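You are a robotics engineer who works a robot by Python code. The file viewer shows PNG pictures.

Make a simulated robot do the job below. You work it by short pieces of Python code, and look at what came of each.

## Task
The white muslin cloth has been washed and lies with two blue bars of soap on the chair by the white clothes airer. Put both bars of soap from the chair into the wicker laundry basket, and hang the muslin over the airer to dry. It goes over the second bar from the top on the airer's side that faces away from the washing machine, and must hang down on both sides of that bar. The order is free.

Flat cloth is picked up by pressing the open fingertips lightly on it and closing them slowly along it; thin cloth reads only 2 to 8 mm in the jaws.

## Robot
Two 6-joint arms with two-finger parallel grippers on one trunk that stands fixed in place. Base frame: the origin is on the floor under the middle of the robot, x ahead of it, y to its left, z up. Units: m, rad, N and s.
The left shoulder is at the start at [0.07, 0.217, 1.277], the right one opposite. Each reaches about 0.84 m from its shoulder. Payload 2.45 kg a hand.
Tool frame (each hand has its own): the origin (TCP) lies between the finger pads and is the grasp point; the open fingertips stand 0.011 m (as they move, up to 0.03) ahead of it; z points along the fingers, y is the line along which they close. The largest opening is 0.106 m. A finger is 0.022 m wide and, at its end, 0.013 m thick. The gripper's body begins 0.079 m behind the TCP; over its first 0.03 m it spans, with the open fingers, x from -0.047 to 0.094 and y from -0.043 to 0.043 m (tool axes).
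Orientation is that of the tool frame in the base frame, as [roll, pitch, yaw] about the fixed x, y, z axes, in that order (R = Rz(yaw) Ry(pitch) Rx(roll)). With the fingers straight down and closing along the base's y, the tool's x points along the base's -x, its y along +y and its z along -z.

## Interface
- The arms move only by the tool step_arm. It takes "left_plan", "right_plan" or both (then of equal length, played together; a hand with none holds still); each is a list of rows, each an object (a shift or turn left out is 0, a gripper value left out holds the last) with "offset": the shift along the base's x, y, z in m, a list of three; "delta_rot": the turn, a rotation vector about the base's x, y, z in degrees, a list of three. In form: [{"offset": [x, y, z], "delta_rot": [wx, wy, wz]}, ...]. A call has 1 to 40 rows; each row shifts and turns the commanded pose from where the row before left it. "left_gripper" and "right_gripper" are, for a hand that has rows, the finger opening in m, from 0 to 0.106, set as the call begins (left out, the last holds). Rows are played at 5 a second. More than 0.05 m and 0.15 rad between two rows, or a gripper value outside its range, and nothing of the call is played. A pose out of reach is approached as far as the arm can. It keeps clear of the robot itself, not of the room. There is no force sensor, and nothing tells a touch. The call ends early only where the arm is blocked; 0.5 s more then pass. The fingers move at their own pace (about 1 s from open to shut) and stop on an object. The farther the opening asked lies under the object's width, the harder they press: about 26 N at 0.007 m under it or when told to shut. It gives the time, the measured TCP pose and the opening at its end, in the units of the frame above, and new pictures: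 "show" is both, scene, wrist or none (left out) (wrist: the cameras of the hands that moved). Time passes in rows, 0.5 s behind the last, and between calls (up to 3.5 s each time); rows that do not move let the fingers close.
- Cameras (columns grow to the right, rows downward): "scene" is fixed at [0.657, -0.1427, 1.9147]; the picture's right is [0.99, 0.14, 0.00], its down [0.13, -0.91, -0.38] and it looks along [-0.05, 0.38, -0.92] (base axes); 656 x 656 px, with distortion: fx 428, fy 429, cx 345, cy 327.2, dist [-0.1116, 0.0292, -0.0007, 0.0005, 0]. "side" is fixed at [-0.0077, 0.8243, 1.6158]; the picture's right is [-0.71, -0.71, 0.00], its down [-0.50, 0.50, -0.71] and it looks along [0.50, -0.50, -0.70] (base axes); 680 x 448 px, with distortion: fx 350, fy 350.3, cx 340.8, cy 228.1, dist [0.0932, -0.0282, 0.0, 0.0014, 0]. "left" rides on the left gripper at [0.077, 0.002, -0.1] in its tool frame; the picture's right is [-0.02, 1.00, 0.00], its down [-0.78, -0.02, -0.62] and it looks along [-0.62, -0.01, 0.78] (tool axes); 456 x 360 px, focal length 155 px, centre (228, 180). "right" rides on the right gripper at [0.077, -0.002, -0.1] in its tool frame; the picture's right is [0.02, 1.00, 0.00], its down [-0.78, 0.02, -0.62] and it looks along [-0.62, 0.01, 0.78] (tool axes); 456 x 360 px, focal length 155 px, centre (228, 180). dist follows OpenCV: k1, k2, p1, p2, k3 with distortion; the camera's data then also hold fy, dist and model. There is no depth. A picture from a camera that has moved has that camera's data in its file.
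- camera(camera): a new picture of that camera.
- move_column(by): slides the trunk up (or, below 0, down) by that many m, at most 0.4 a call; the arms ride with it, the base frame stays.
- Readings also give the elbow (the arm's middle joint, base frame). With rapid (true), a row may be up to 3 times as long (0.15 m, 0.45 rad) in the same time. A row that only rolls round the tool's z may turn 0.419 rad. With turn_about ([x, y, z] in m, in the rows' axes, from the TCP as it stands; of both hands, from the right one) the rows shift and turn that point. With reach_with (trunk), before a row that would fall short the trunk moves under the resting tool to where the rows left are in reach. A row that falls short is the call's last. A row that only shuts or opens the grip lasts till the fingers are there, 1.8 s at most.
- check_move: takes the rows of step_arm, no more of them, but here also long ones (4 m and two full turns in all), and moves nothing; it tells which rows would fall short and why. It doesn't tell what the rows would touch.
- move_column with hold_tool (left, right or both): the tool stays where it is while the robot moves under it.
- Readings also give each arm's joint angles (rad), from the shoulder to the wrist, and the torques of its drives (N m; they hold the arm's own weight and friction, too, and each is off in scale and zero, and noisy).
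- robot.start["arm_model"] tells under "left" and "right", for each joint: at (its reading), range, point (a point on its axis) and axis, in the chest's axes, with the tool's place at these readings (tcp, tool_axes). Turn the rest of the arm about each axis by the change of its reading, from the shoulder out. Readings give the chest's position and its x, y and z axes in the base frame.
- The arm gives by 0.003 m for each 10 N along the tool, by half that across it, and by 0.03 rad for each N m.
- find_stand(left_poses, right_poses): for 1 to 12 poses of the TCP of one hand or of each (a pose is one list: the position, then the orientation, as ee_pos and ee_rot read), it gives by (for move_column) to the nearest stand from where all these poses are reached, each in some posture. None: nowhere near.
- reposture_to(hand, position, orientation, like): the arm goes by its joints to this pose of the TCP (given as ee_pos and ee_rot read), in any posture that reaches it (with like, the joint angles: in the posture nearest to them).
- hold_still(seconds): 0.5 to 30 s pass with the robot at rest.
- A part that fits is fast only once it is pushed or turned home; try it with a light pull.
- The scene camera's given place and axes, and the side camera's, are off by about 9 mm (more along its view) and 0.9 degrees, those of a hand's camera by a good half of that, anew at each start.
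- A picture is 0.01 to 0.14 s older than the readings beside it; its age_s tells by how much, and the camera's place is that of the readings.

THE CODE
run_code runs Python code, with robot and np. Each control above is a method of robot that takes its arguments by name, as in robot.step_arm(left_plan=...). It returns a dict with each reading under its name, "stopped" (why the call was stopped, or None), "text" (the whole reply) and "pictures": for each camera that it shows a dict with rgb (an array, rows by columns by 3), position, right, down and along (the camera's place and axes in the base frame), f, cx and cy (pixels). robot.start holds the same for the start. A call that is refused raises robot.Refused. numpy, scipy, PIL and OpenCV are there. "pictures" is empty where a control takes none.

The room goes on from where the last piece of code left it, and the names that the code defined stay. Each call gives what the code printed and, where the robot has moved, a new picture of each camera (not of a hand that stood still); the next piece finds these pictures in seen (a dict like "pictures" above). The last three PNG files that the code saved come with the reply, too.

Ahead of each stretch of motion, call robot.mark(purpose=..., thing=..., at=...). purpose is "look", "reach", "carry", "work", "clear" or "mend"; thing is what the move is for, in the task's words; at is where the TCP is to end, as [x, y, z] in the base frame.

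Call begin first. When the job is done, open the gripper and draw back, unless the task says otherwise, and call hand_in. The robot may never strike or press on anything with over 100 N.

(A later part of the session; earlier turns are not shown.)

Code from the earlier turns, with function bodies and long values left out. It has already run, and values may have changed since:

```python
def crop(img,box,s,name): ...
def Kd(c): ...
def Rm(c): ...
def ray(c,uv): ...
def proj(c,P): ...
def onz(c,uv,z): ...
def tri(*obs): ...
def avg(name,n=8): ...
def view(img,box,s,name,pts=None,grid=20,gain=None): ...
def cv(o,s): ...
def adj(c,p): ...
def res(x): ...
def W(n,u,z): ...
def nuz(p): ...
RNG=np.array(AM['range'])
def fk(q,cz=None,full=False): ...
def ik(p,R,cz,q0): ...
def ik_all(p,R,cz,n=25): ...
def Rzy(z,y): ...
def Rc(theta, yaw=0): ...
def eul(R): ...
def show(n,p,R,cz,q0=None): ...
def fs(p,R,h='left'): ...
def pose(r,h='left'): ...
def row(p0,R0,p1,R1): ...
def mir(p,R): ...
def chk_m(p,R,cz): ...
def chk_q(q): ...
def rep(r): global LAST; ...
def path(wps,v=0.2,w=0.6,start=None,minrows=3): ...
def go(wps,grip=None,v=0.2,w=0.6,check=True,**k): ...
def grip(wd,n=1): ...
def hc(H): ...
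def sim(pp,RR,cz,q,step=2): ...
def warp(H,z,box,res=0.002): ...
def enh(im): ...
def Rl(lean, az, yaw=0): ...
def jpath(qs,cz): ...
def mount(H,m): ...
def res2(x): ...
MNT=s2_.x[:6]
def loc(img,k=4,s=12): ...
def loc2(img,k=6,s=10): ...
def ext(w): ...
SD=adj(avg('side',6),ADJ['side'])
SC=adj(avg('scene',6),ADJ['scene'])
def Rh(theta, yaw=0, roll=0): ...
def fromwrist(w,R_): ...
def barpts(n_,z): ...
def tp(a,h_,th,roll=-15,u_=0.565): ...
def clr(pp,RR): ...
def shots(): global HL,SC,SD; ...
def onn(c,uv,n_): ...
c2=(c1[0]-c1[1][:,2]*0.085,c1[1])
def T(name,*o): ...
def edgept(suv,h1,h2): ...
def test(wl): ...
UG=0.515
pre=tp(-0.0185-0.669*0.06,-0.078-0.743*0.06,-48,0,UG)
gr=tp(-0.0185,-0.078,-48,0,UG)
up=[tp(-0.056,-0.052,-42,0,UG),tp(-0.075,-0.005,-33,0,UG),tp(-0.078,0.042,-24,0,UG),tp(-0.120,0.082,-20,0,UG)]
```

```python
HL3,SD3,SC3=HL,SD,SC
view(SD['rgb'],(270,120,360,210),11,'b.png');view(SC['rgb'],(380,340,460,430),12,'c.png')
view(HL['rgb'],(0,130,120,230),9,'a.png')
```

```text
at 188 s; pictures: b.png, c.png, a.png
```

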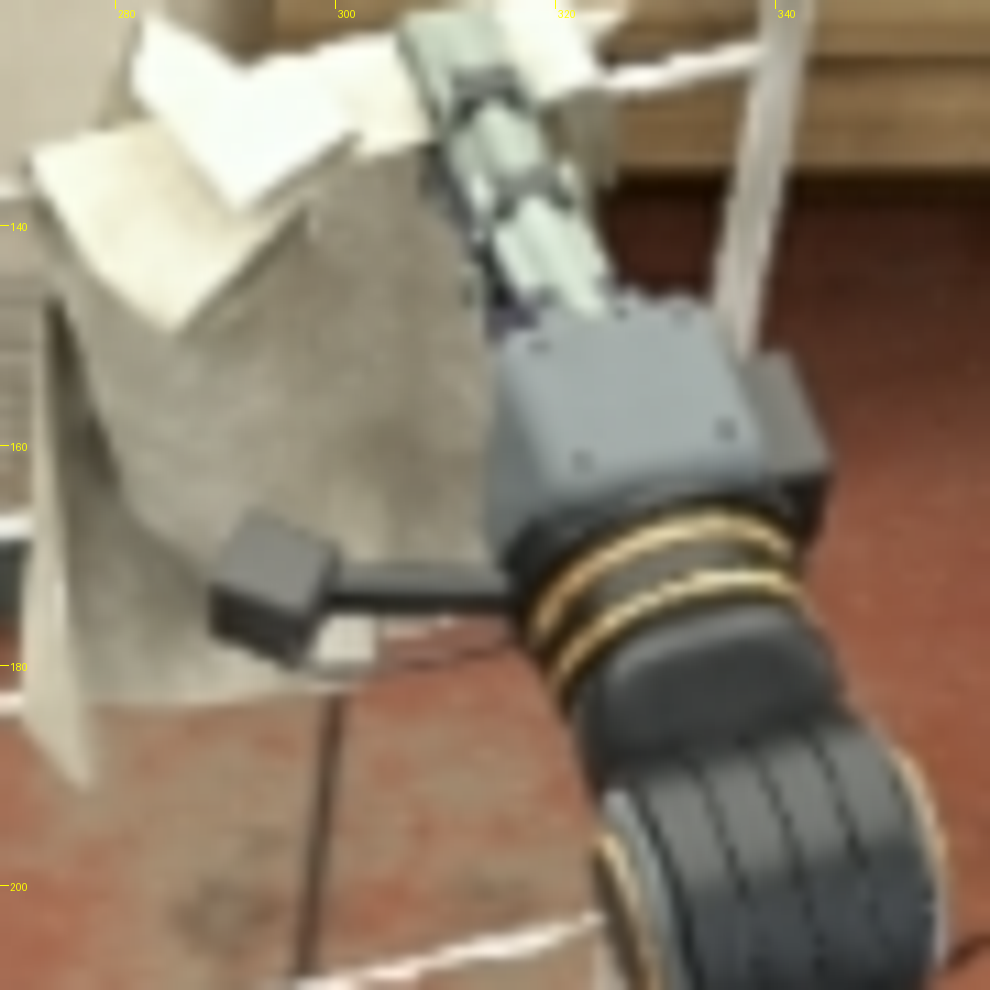

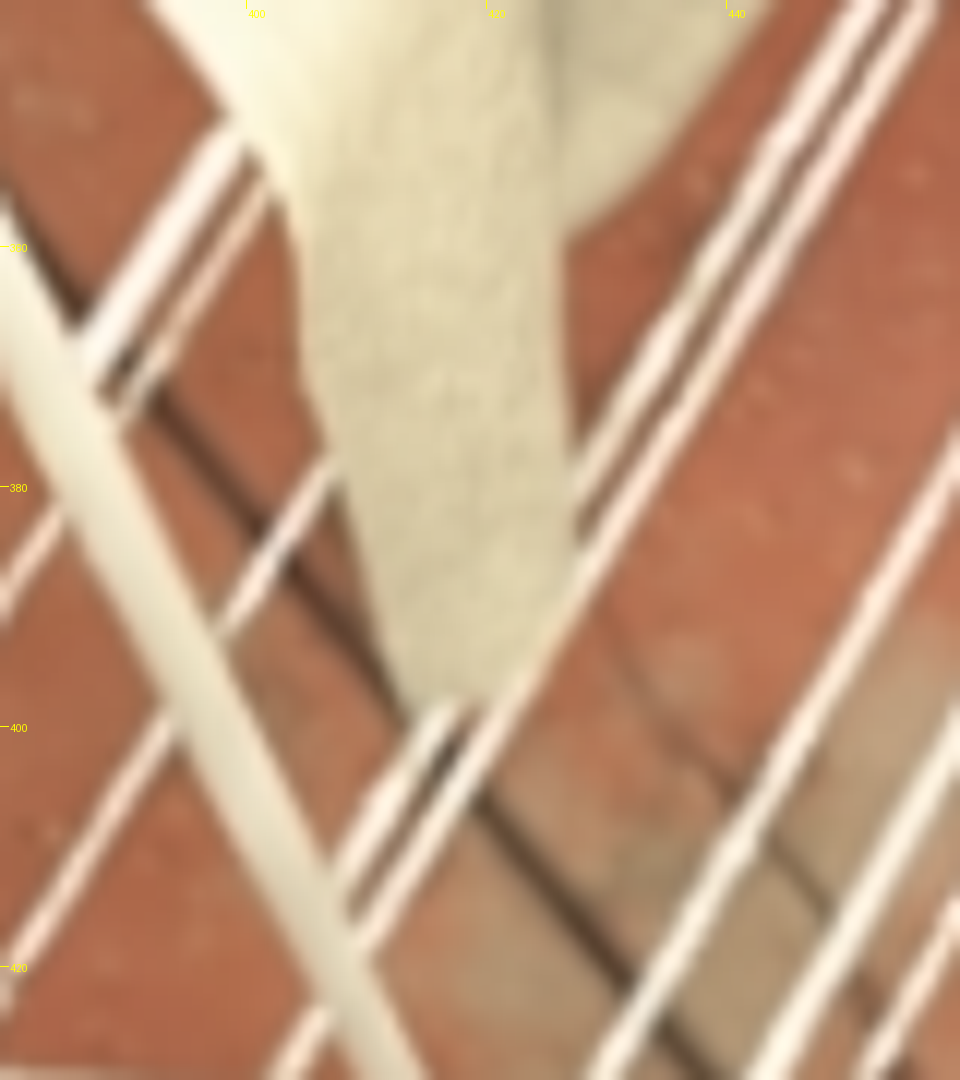

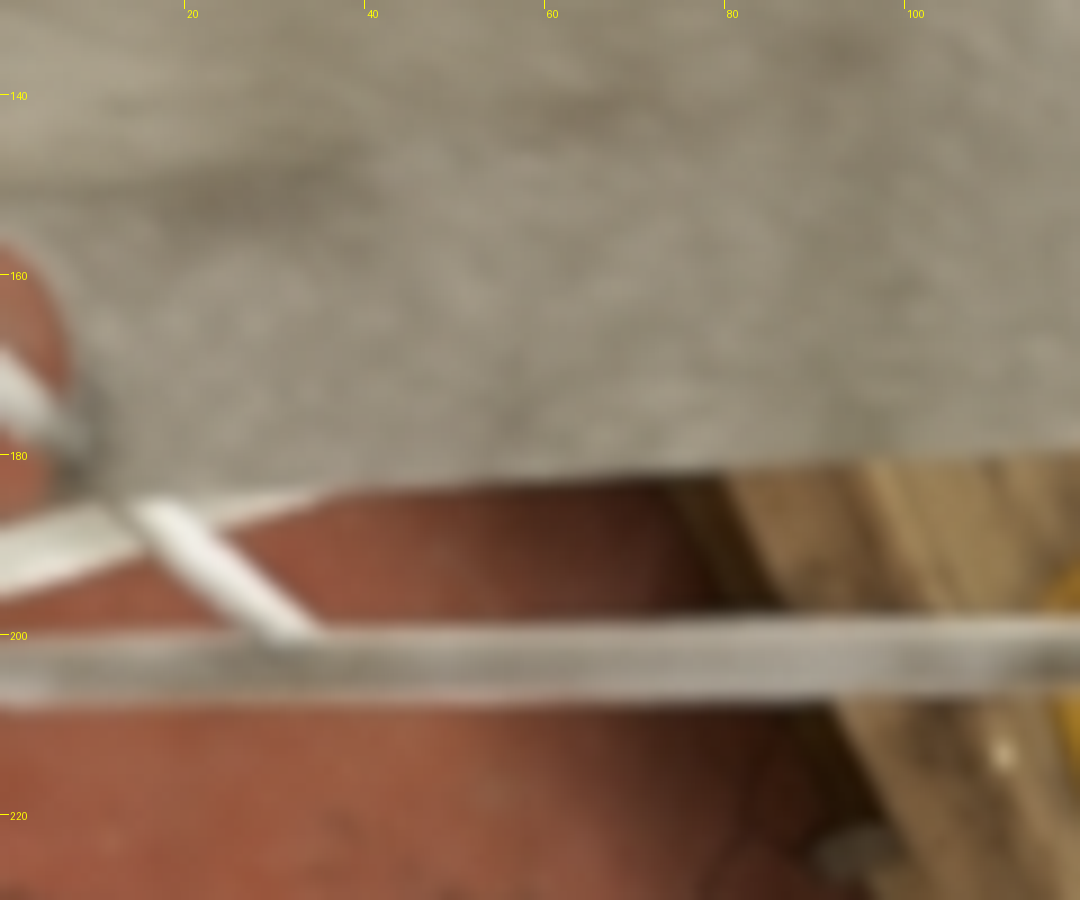

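```python
dn=[tp(-0.098,0.056,-23,0,UG),tp(-0.104,0.0,-31,0,UG),tp(-0.078,-0.062,-41,0,UG),tp(-0.03,-0.092,-48,0,UG)]
robot.mark(purpose='mend',thing='white muslin cloth',at=[float(x) for x in dn[-1][0]])
go(dn,v=0.05,w=0.25,start=up[-1])
shots()
```

```text
25 rows; err [-0.     -0.0004  0.    ]
t 193.8 stopped None p [0.7201 0.2331 0.9412] nuz [0.555  0.5146 0.9412] w 0.0028 cz 0.8729 q [0.705, 0.185, 0.0, 1.302, -0.466, 0.557, -0.648] tq [13.06, 3.76, -0.07, 8.79, 0.3, 0.4, -0.03]
at 194 s; pictures: scene, left, side, b.png, c.png, a.png
```

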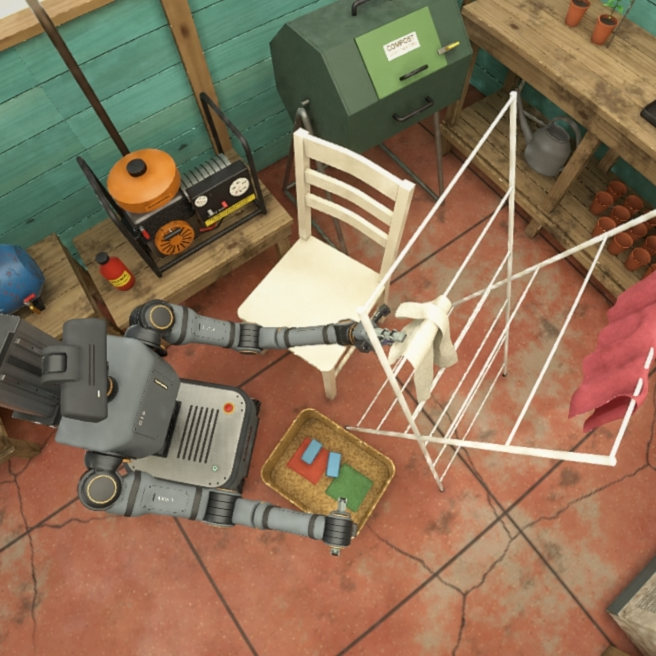

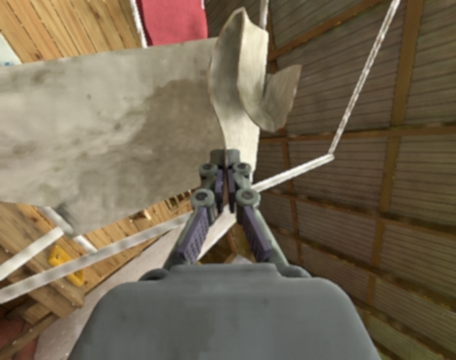

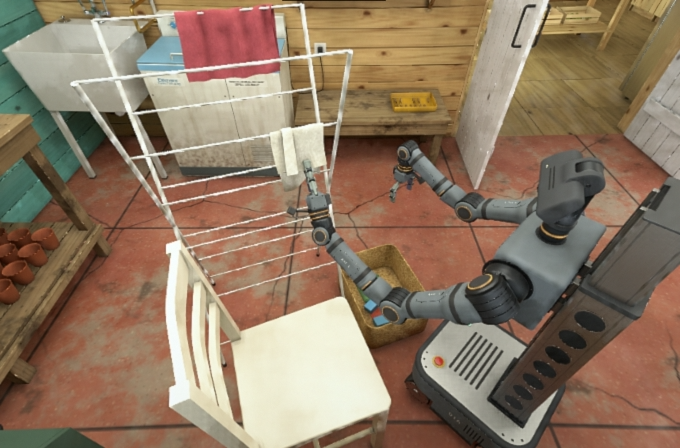

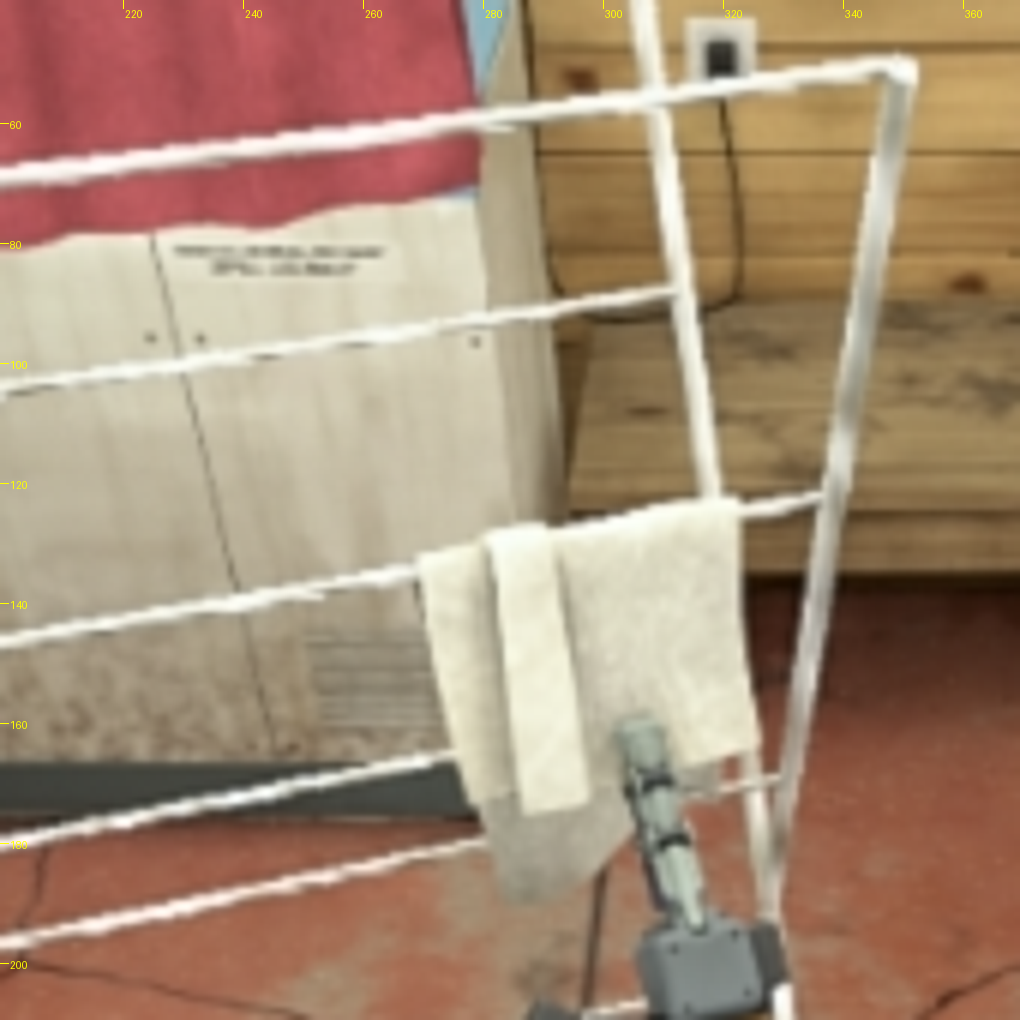

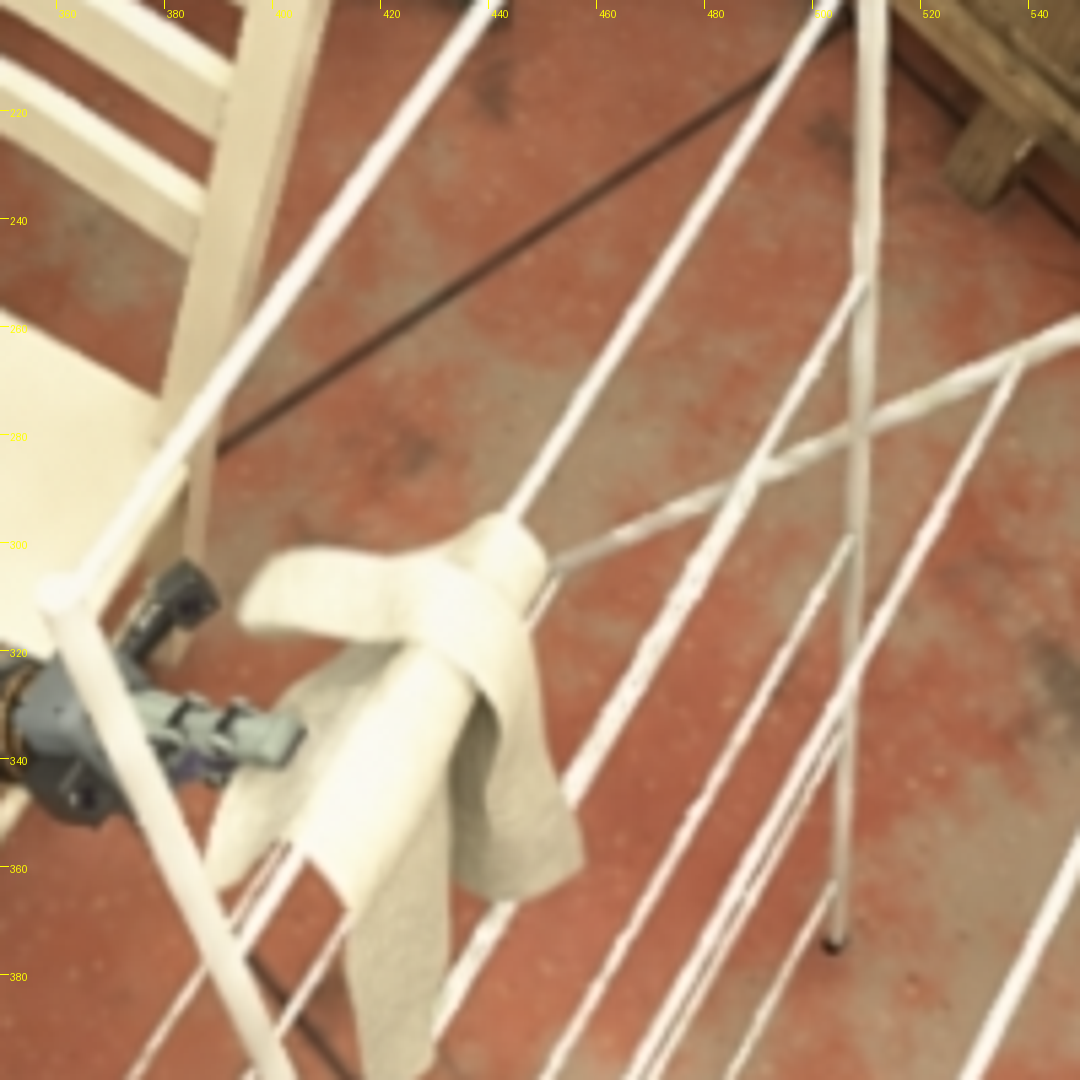

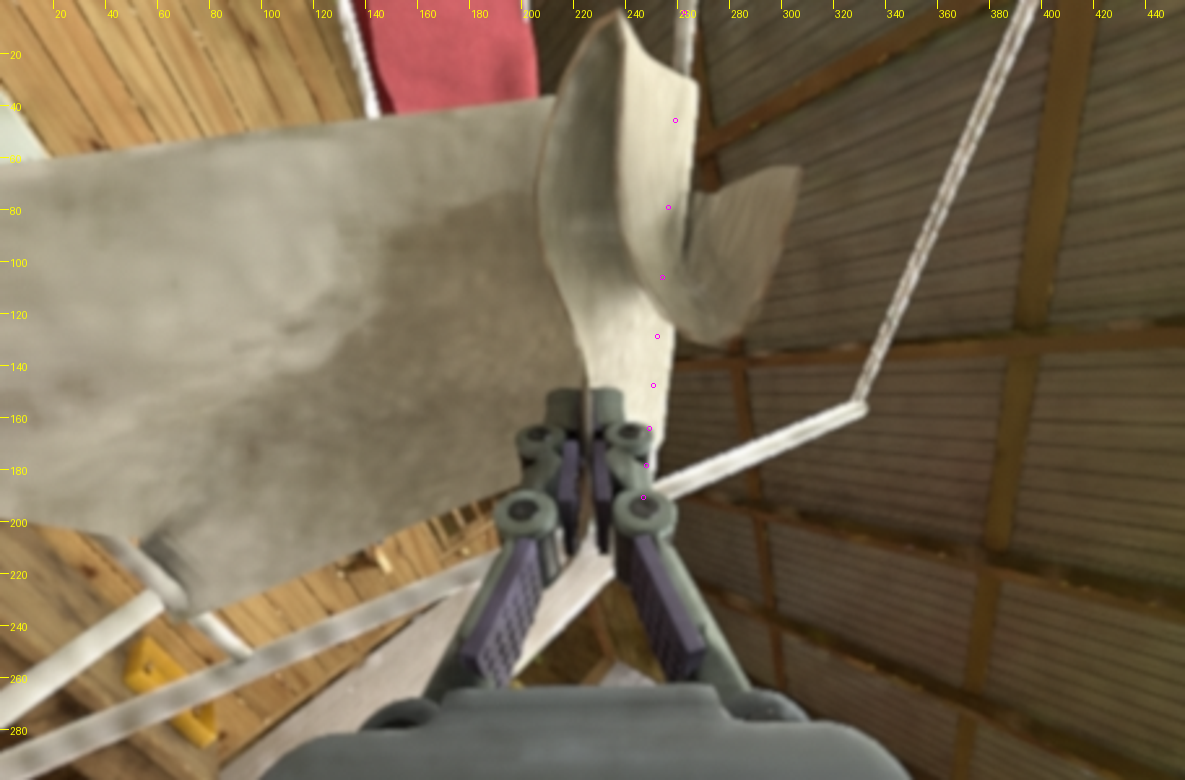

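```python
s0=dn[-1]
w1=(s0[0]-s0[1][:,2]*0.07,s0[1]); w2=tp(-0.18,-0.16,-36,0,UG)
qq=np.array(LAST['left_joint angles'])
for w_ in (w1,w2):
    qq,e=ik(w_[0],w_[1],0.872,qq); print(qq.round(2),round(e,4),fk(qq,0.872,True)[2][[3,5]].round(3))
rows,pp,RR=path([w1,w2],0.08,0.3,start=s0)
rows=[{'offset':[0,0,0]}]*3+rows
t=robot.check_move(left_plan=rows)['text']; print(t)
if t.startswith('every') and qq[5]>0.2:
    robot.mark(purpose='clear',thing='white muslin cloth',at=[float(x) for x in w2[0]])
    r=robot.step_arm(left_plan=rows,left_gripper=0.06); rep(r); print((pose(r)[0]-w2[0]).round(4))
    shots()
```

```text
[ 0.51  0.27  0.    1.43 -0.32  0.6  -0.72] 0.0 [[0.236 0.295 0.636]
 [0.546 0.314 0.728]]
[ 0.07  0.82  0.    1.93  0.48  0.35 -1.1 ] 0.0 [[0.113 0.434 0.671]
 [0.421 0.372 0.75 ]]
every row is in reach
t 202.8 stopped None p [0.5811 0.2973 0.8772] nuz [0.4019 0.5143 0.8772] w 0.0597 cz 0.8729 q [0.063, 0.813, 0.0, 1.934, 0.494, 0.356, -1.126] tq [7.89, 11.76, 0.07, 6.47, 0.03, 1.0, -0.05]
[ 0.0006 -0.001  -0.0003]
at 203 s; pictures: scene, left, side, b.png, c.png, a.png
```

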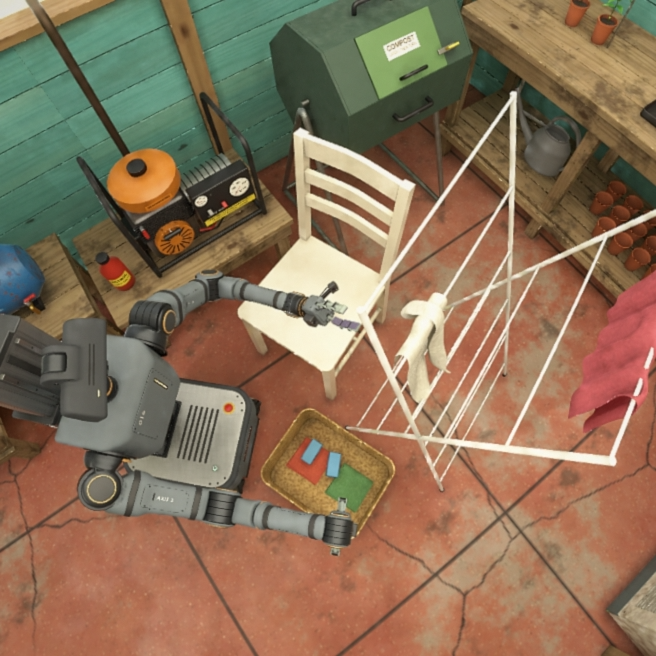

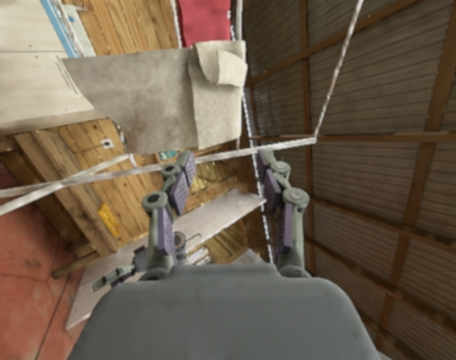

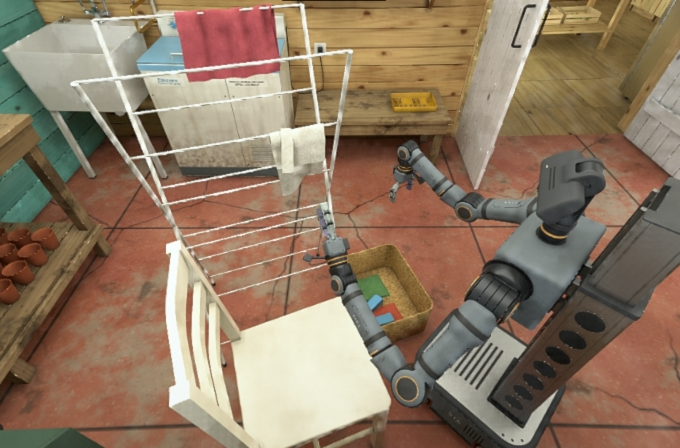

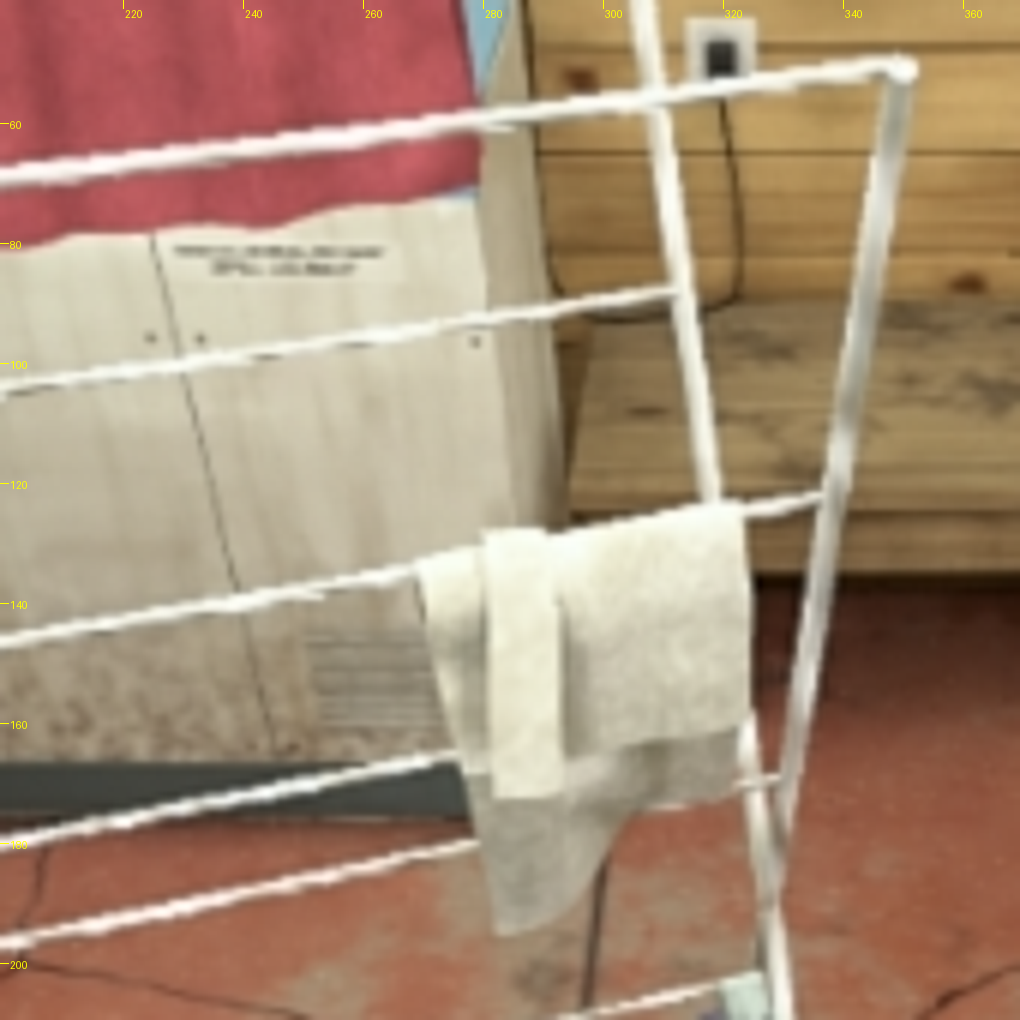

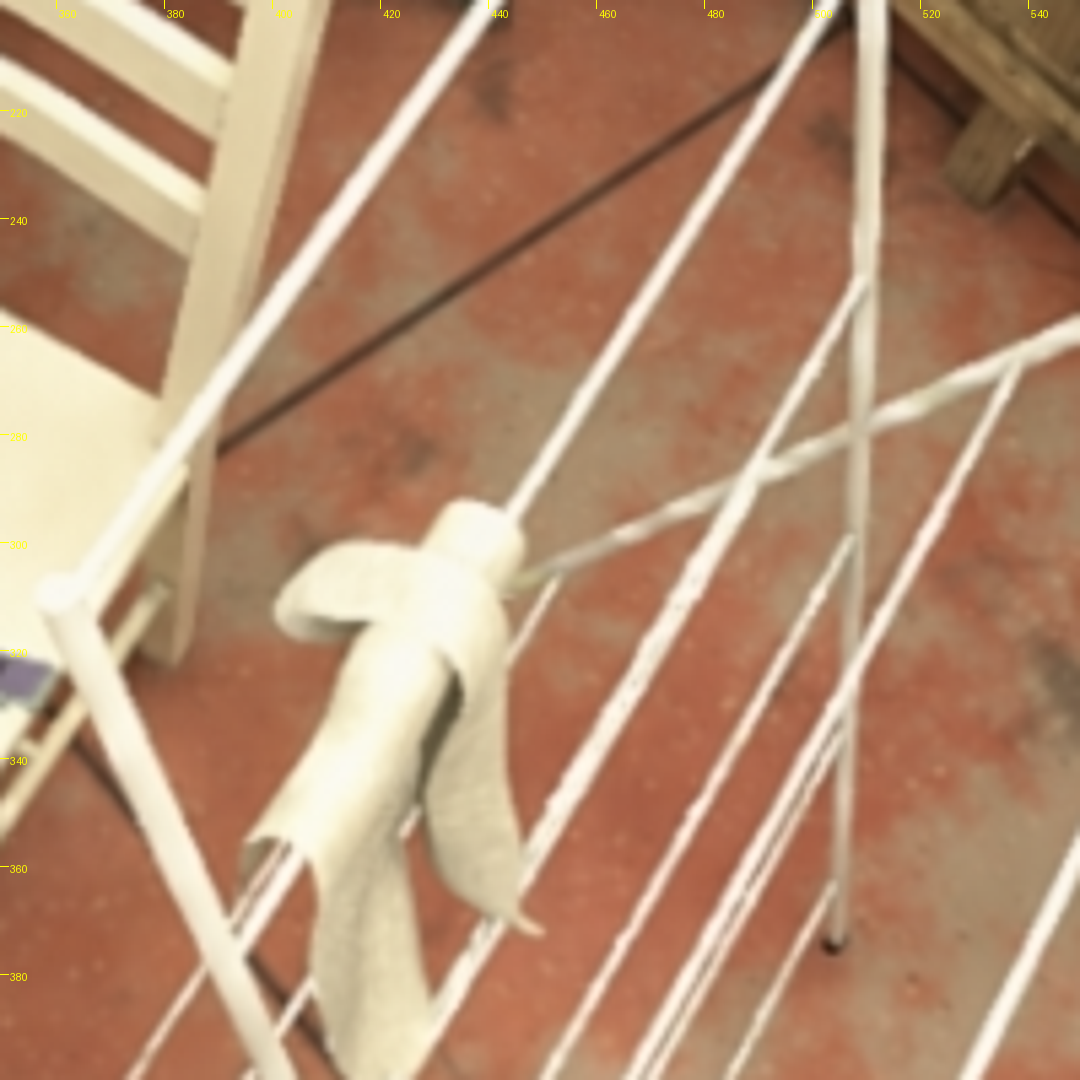

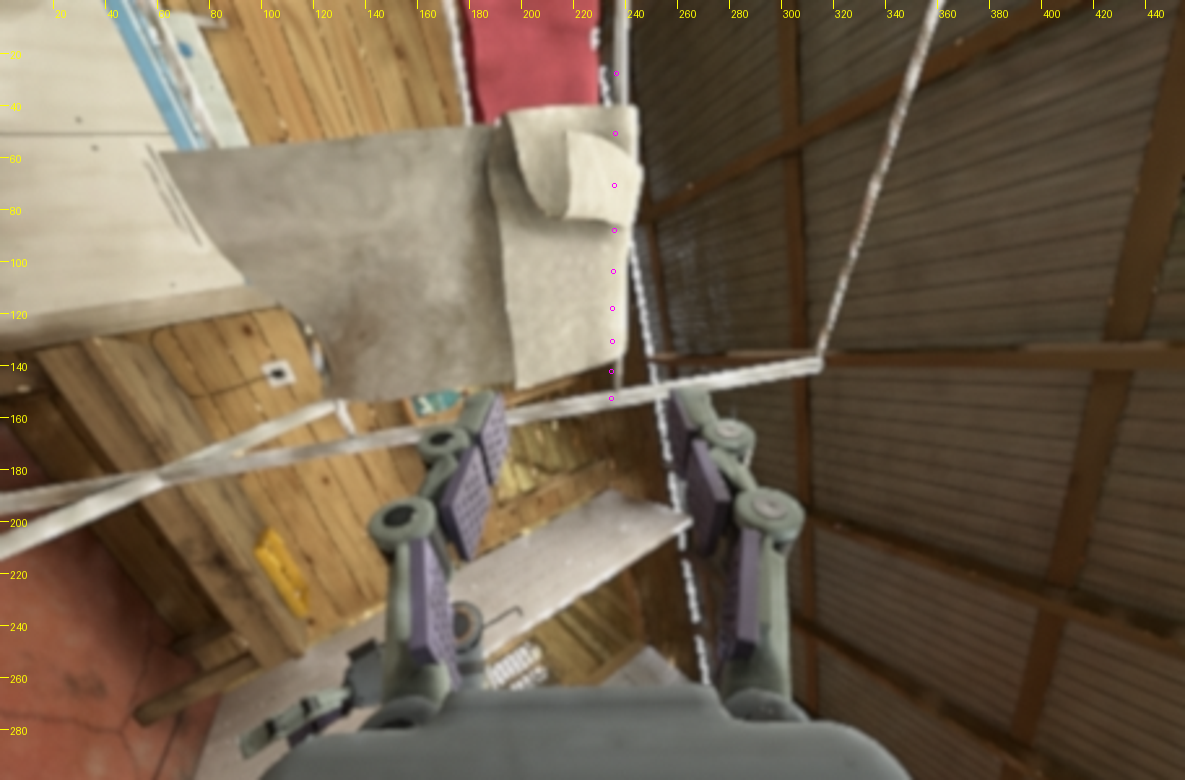

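```python
HM=mount(HL,MNT)
da=cv((200,40),6); sa=cv((350,200),5.4); ha=cv((0,0),2.6)
T('outer right corner',(SD,da(742,729)),(HM,ha(515,390)))
T('outer left corner',(SD,da(463,773)),(HM,ha(497,113)))
T('inner left corner',(SD,da(498,935)),(HM,ha(160,153)))
T('inner right corner',(SD,da(738,797)),(HM,ha(335,400)))
A0=SD['rgb'].astype(float); B0=SC['rgb'].astype(float)
robot.hold_still(seconds=6)
SD2=avg('side',5); SC2=avg('scene',5)
from PIL import Image
def crop(a,b,s): return np.array(Image.fromarray(np.clip(a,0,255).astype(np.uint8)).crop(b).resize(((b[2]-b[0])*s,(b[3]-b[1])*s),Image.BICUBIC))
Image.fromarray(np.hstack([crop(A0,(255,110,345,205),6),crop(SD2['rgb'],(255,110,345,205),6)])).save('a.png')
st=robot.start['pictures']
Image.fromarray(np.hstack([st['scene']['rgb'],np.clip(SC2['rgb'],0,255).astype(np.uint8)])).save('b.png')
Image.fromarray(np.hstack([crop(SC2['rgb'],(250,395,410,545),4),crop(SD2['rgb'],(335,235,435,335),6)])).save('c.png')
```

```text
outer right corner [0.58  0.449 0.938] below bar 0.116 [0.0022, 0.0022]
outer left corner [0.577 0.608 0.95 ] below bar 0.104 [0.0002, 0.0002]
inner left corner [0.621 0.594 0.802] below bar 0.252 [0.0012, 0.0012]
inner right corner [0.675 0.431 0.824] below bar 0.23 [0.0046, 0.0046]
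at 209 s; pictures: scene, side, a.png, b.png, c.png
```

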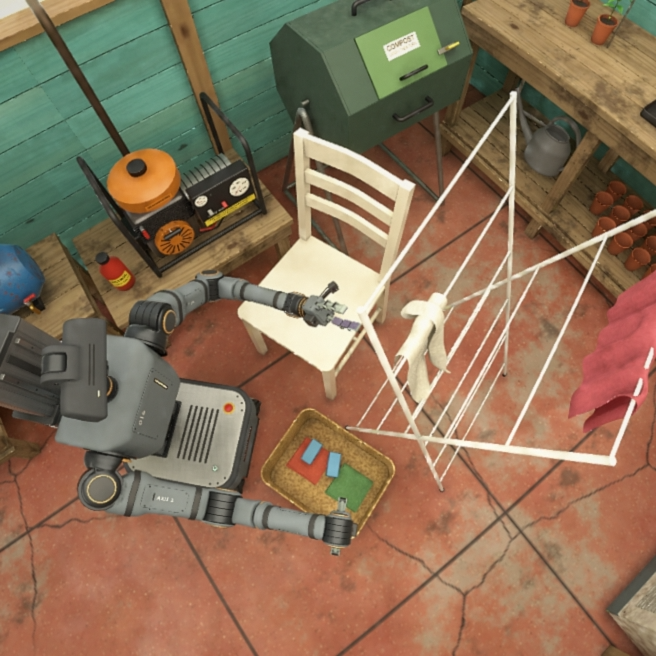

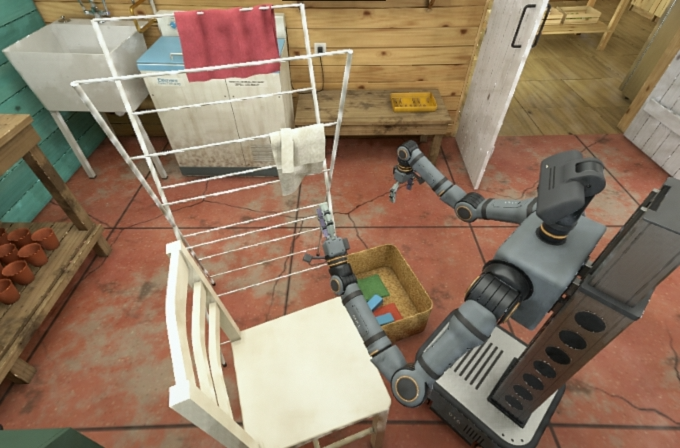

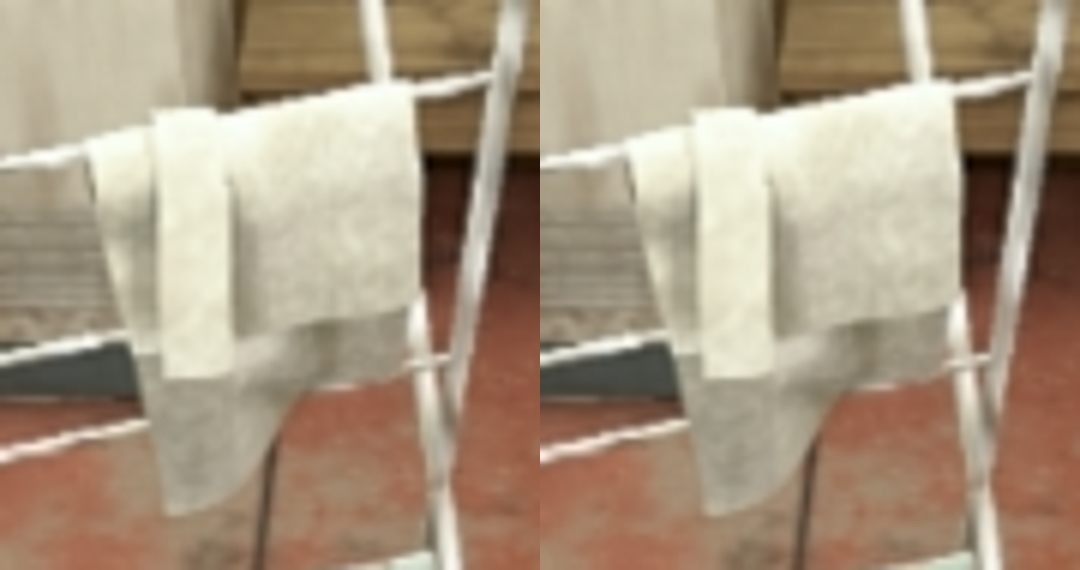

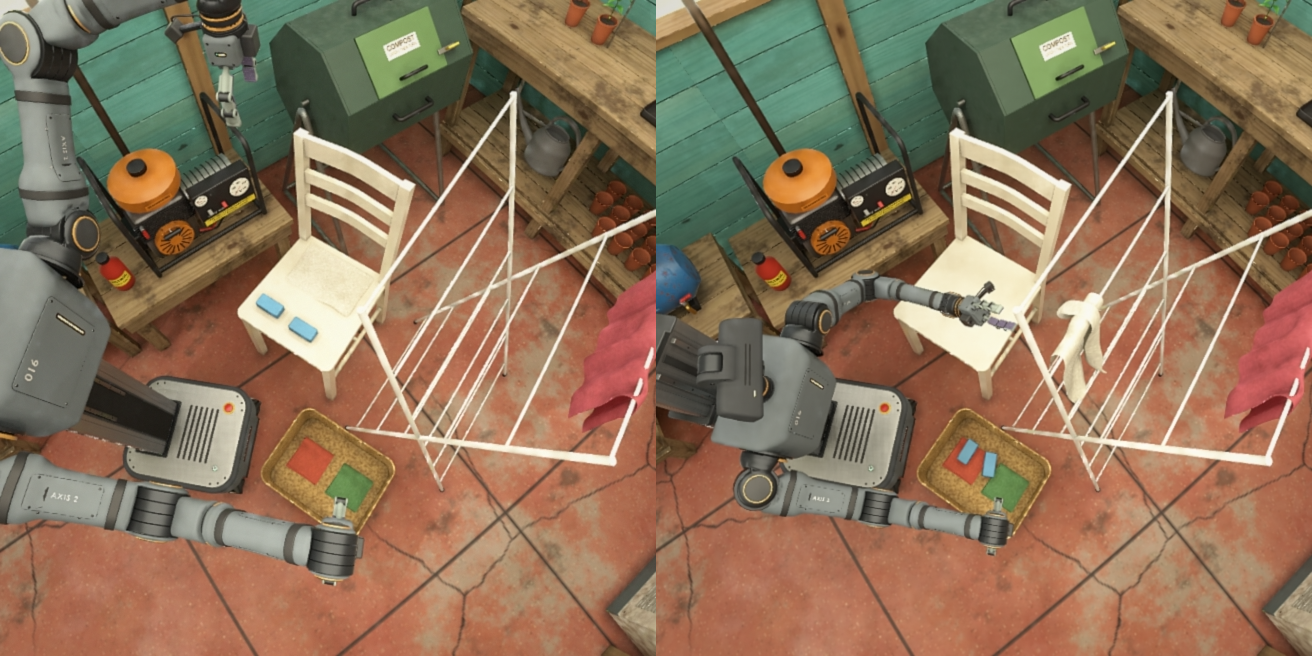

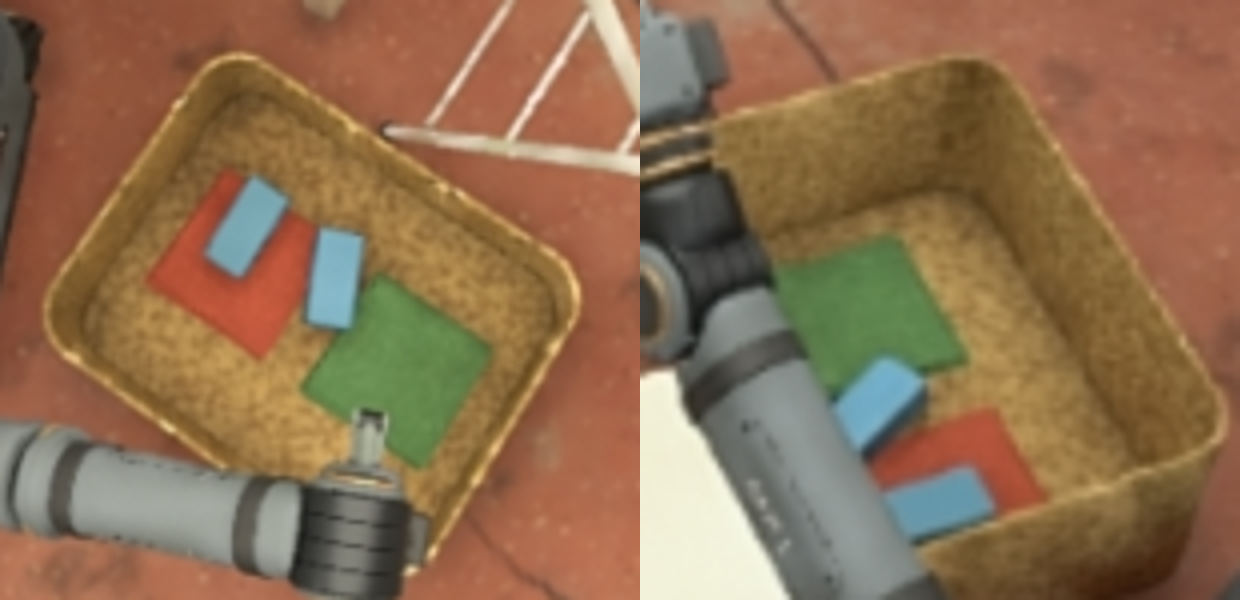

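Request:
hand_in()

```text
Handed in.
```

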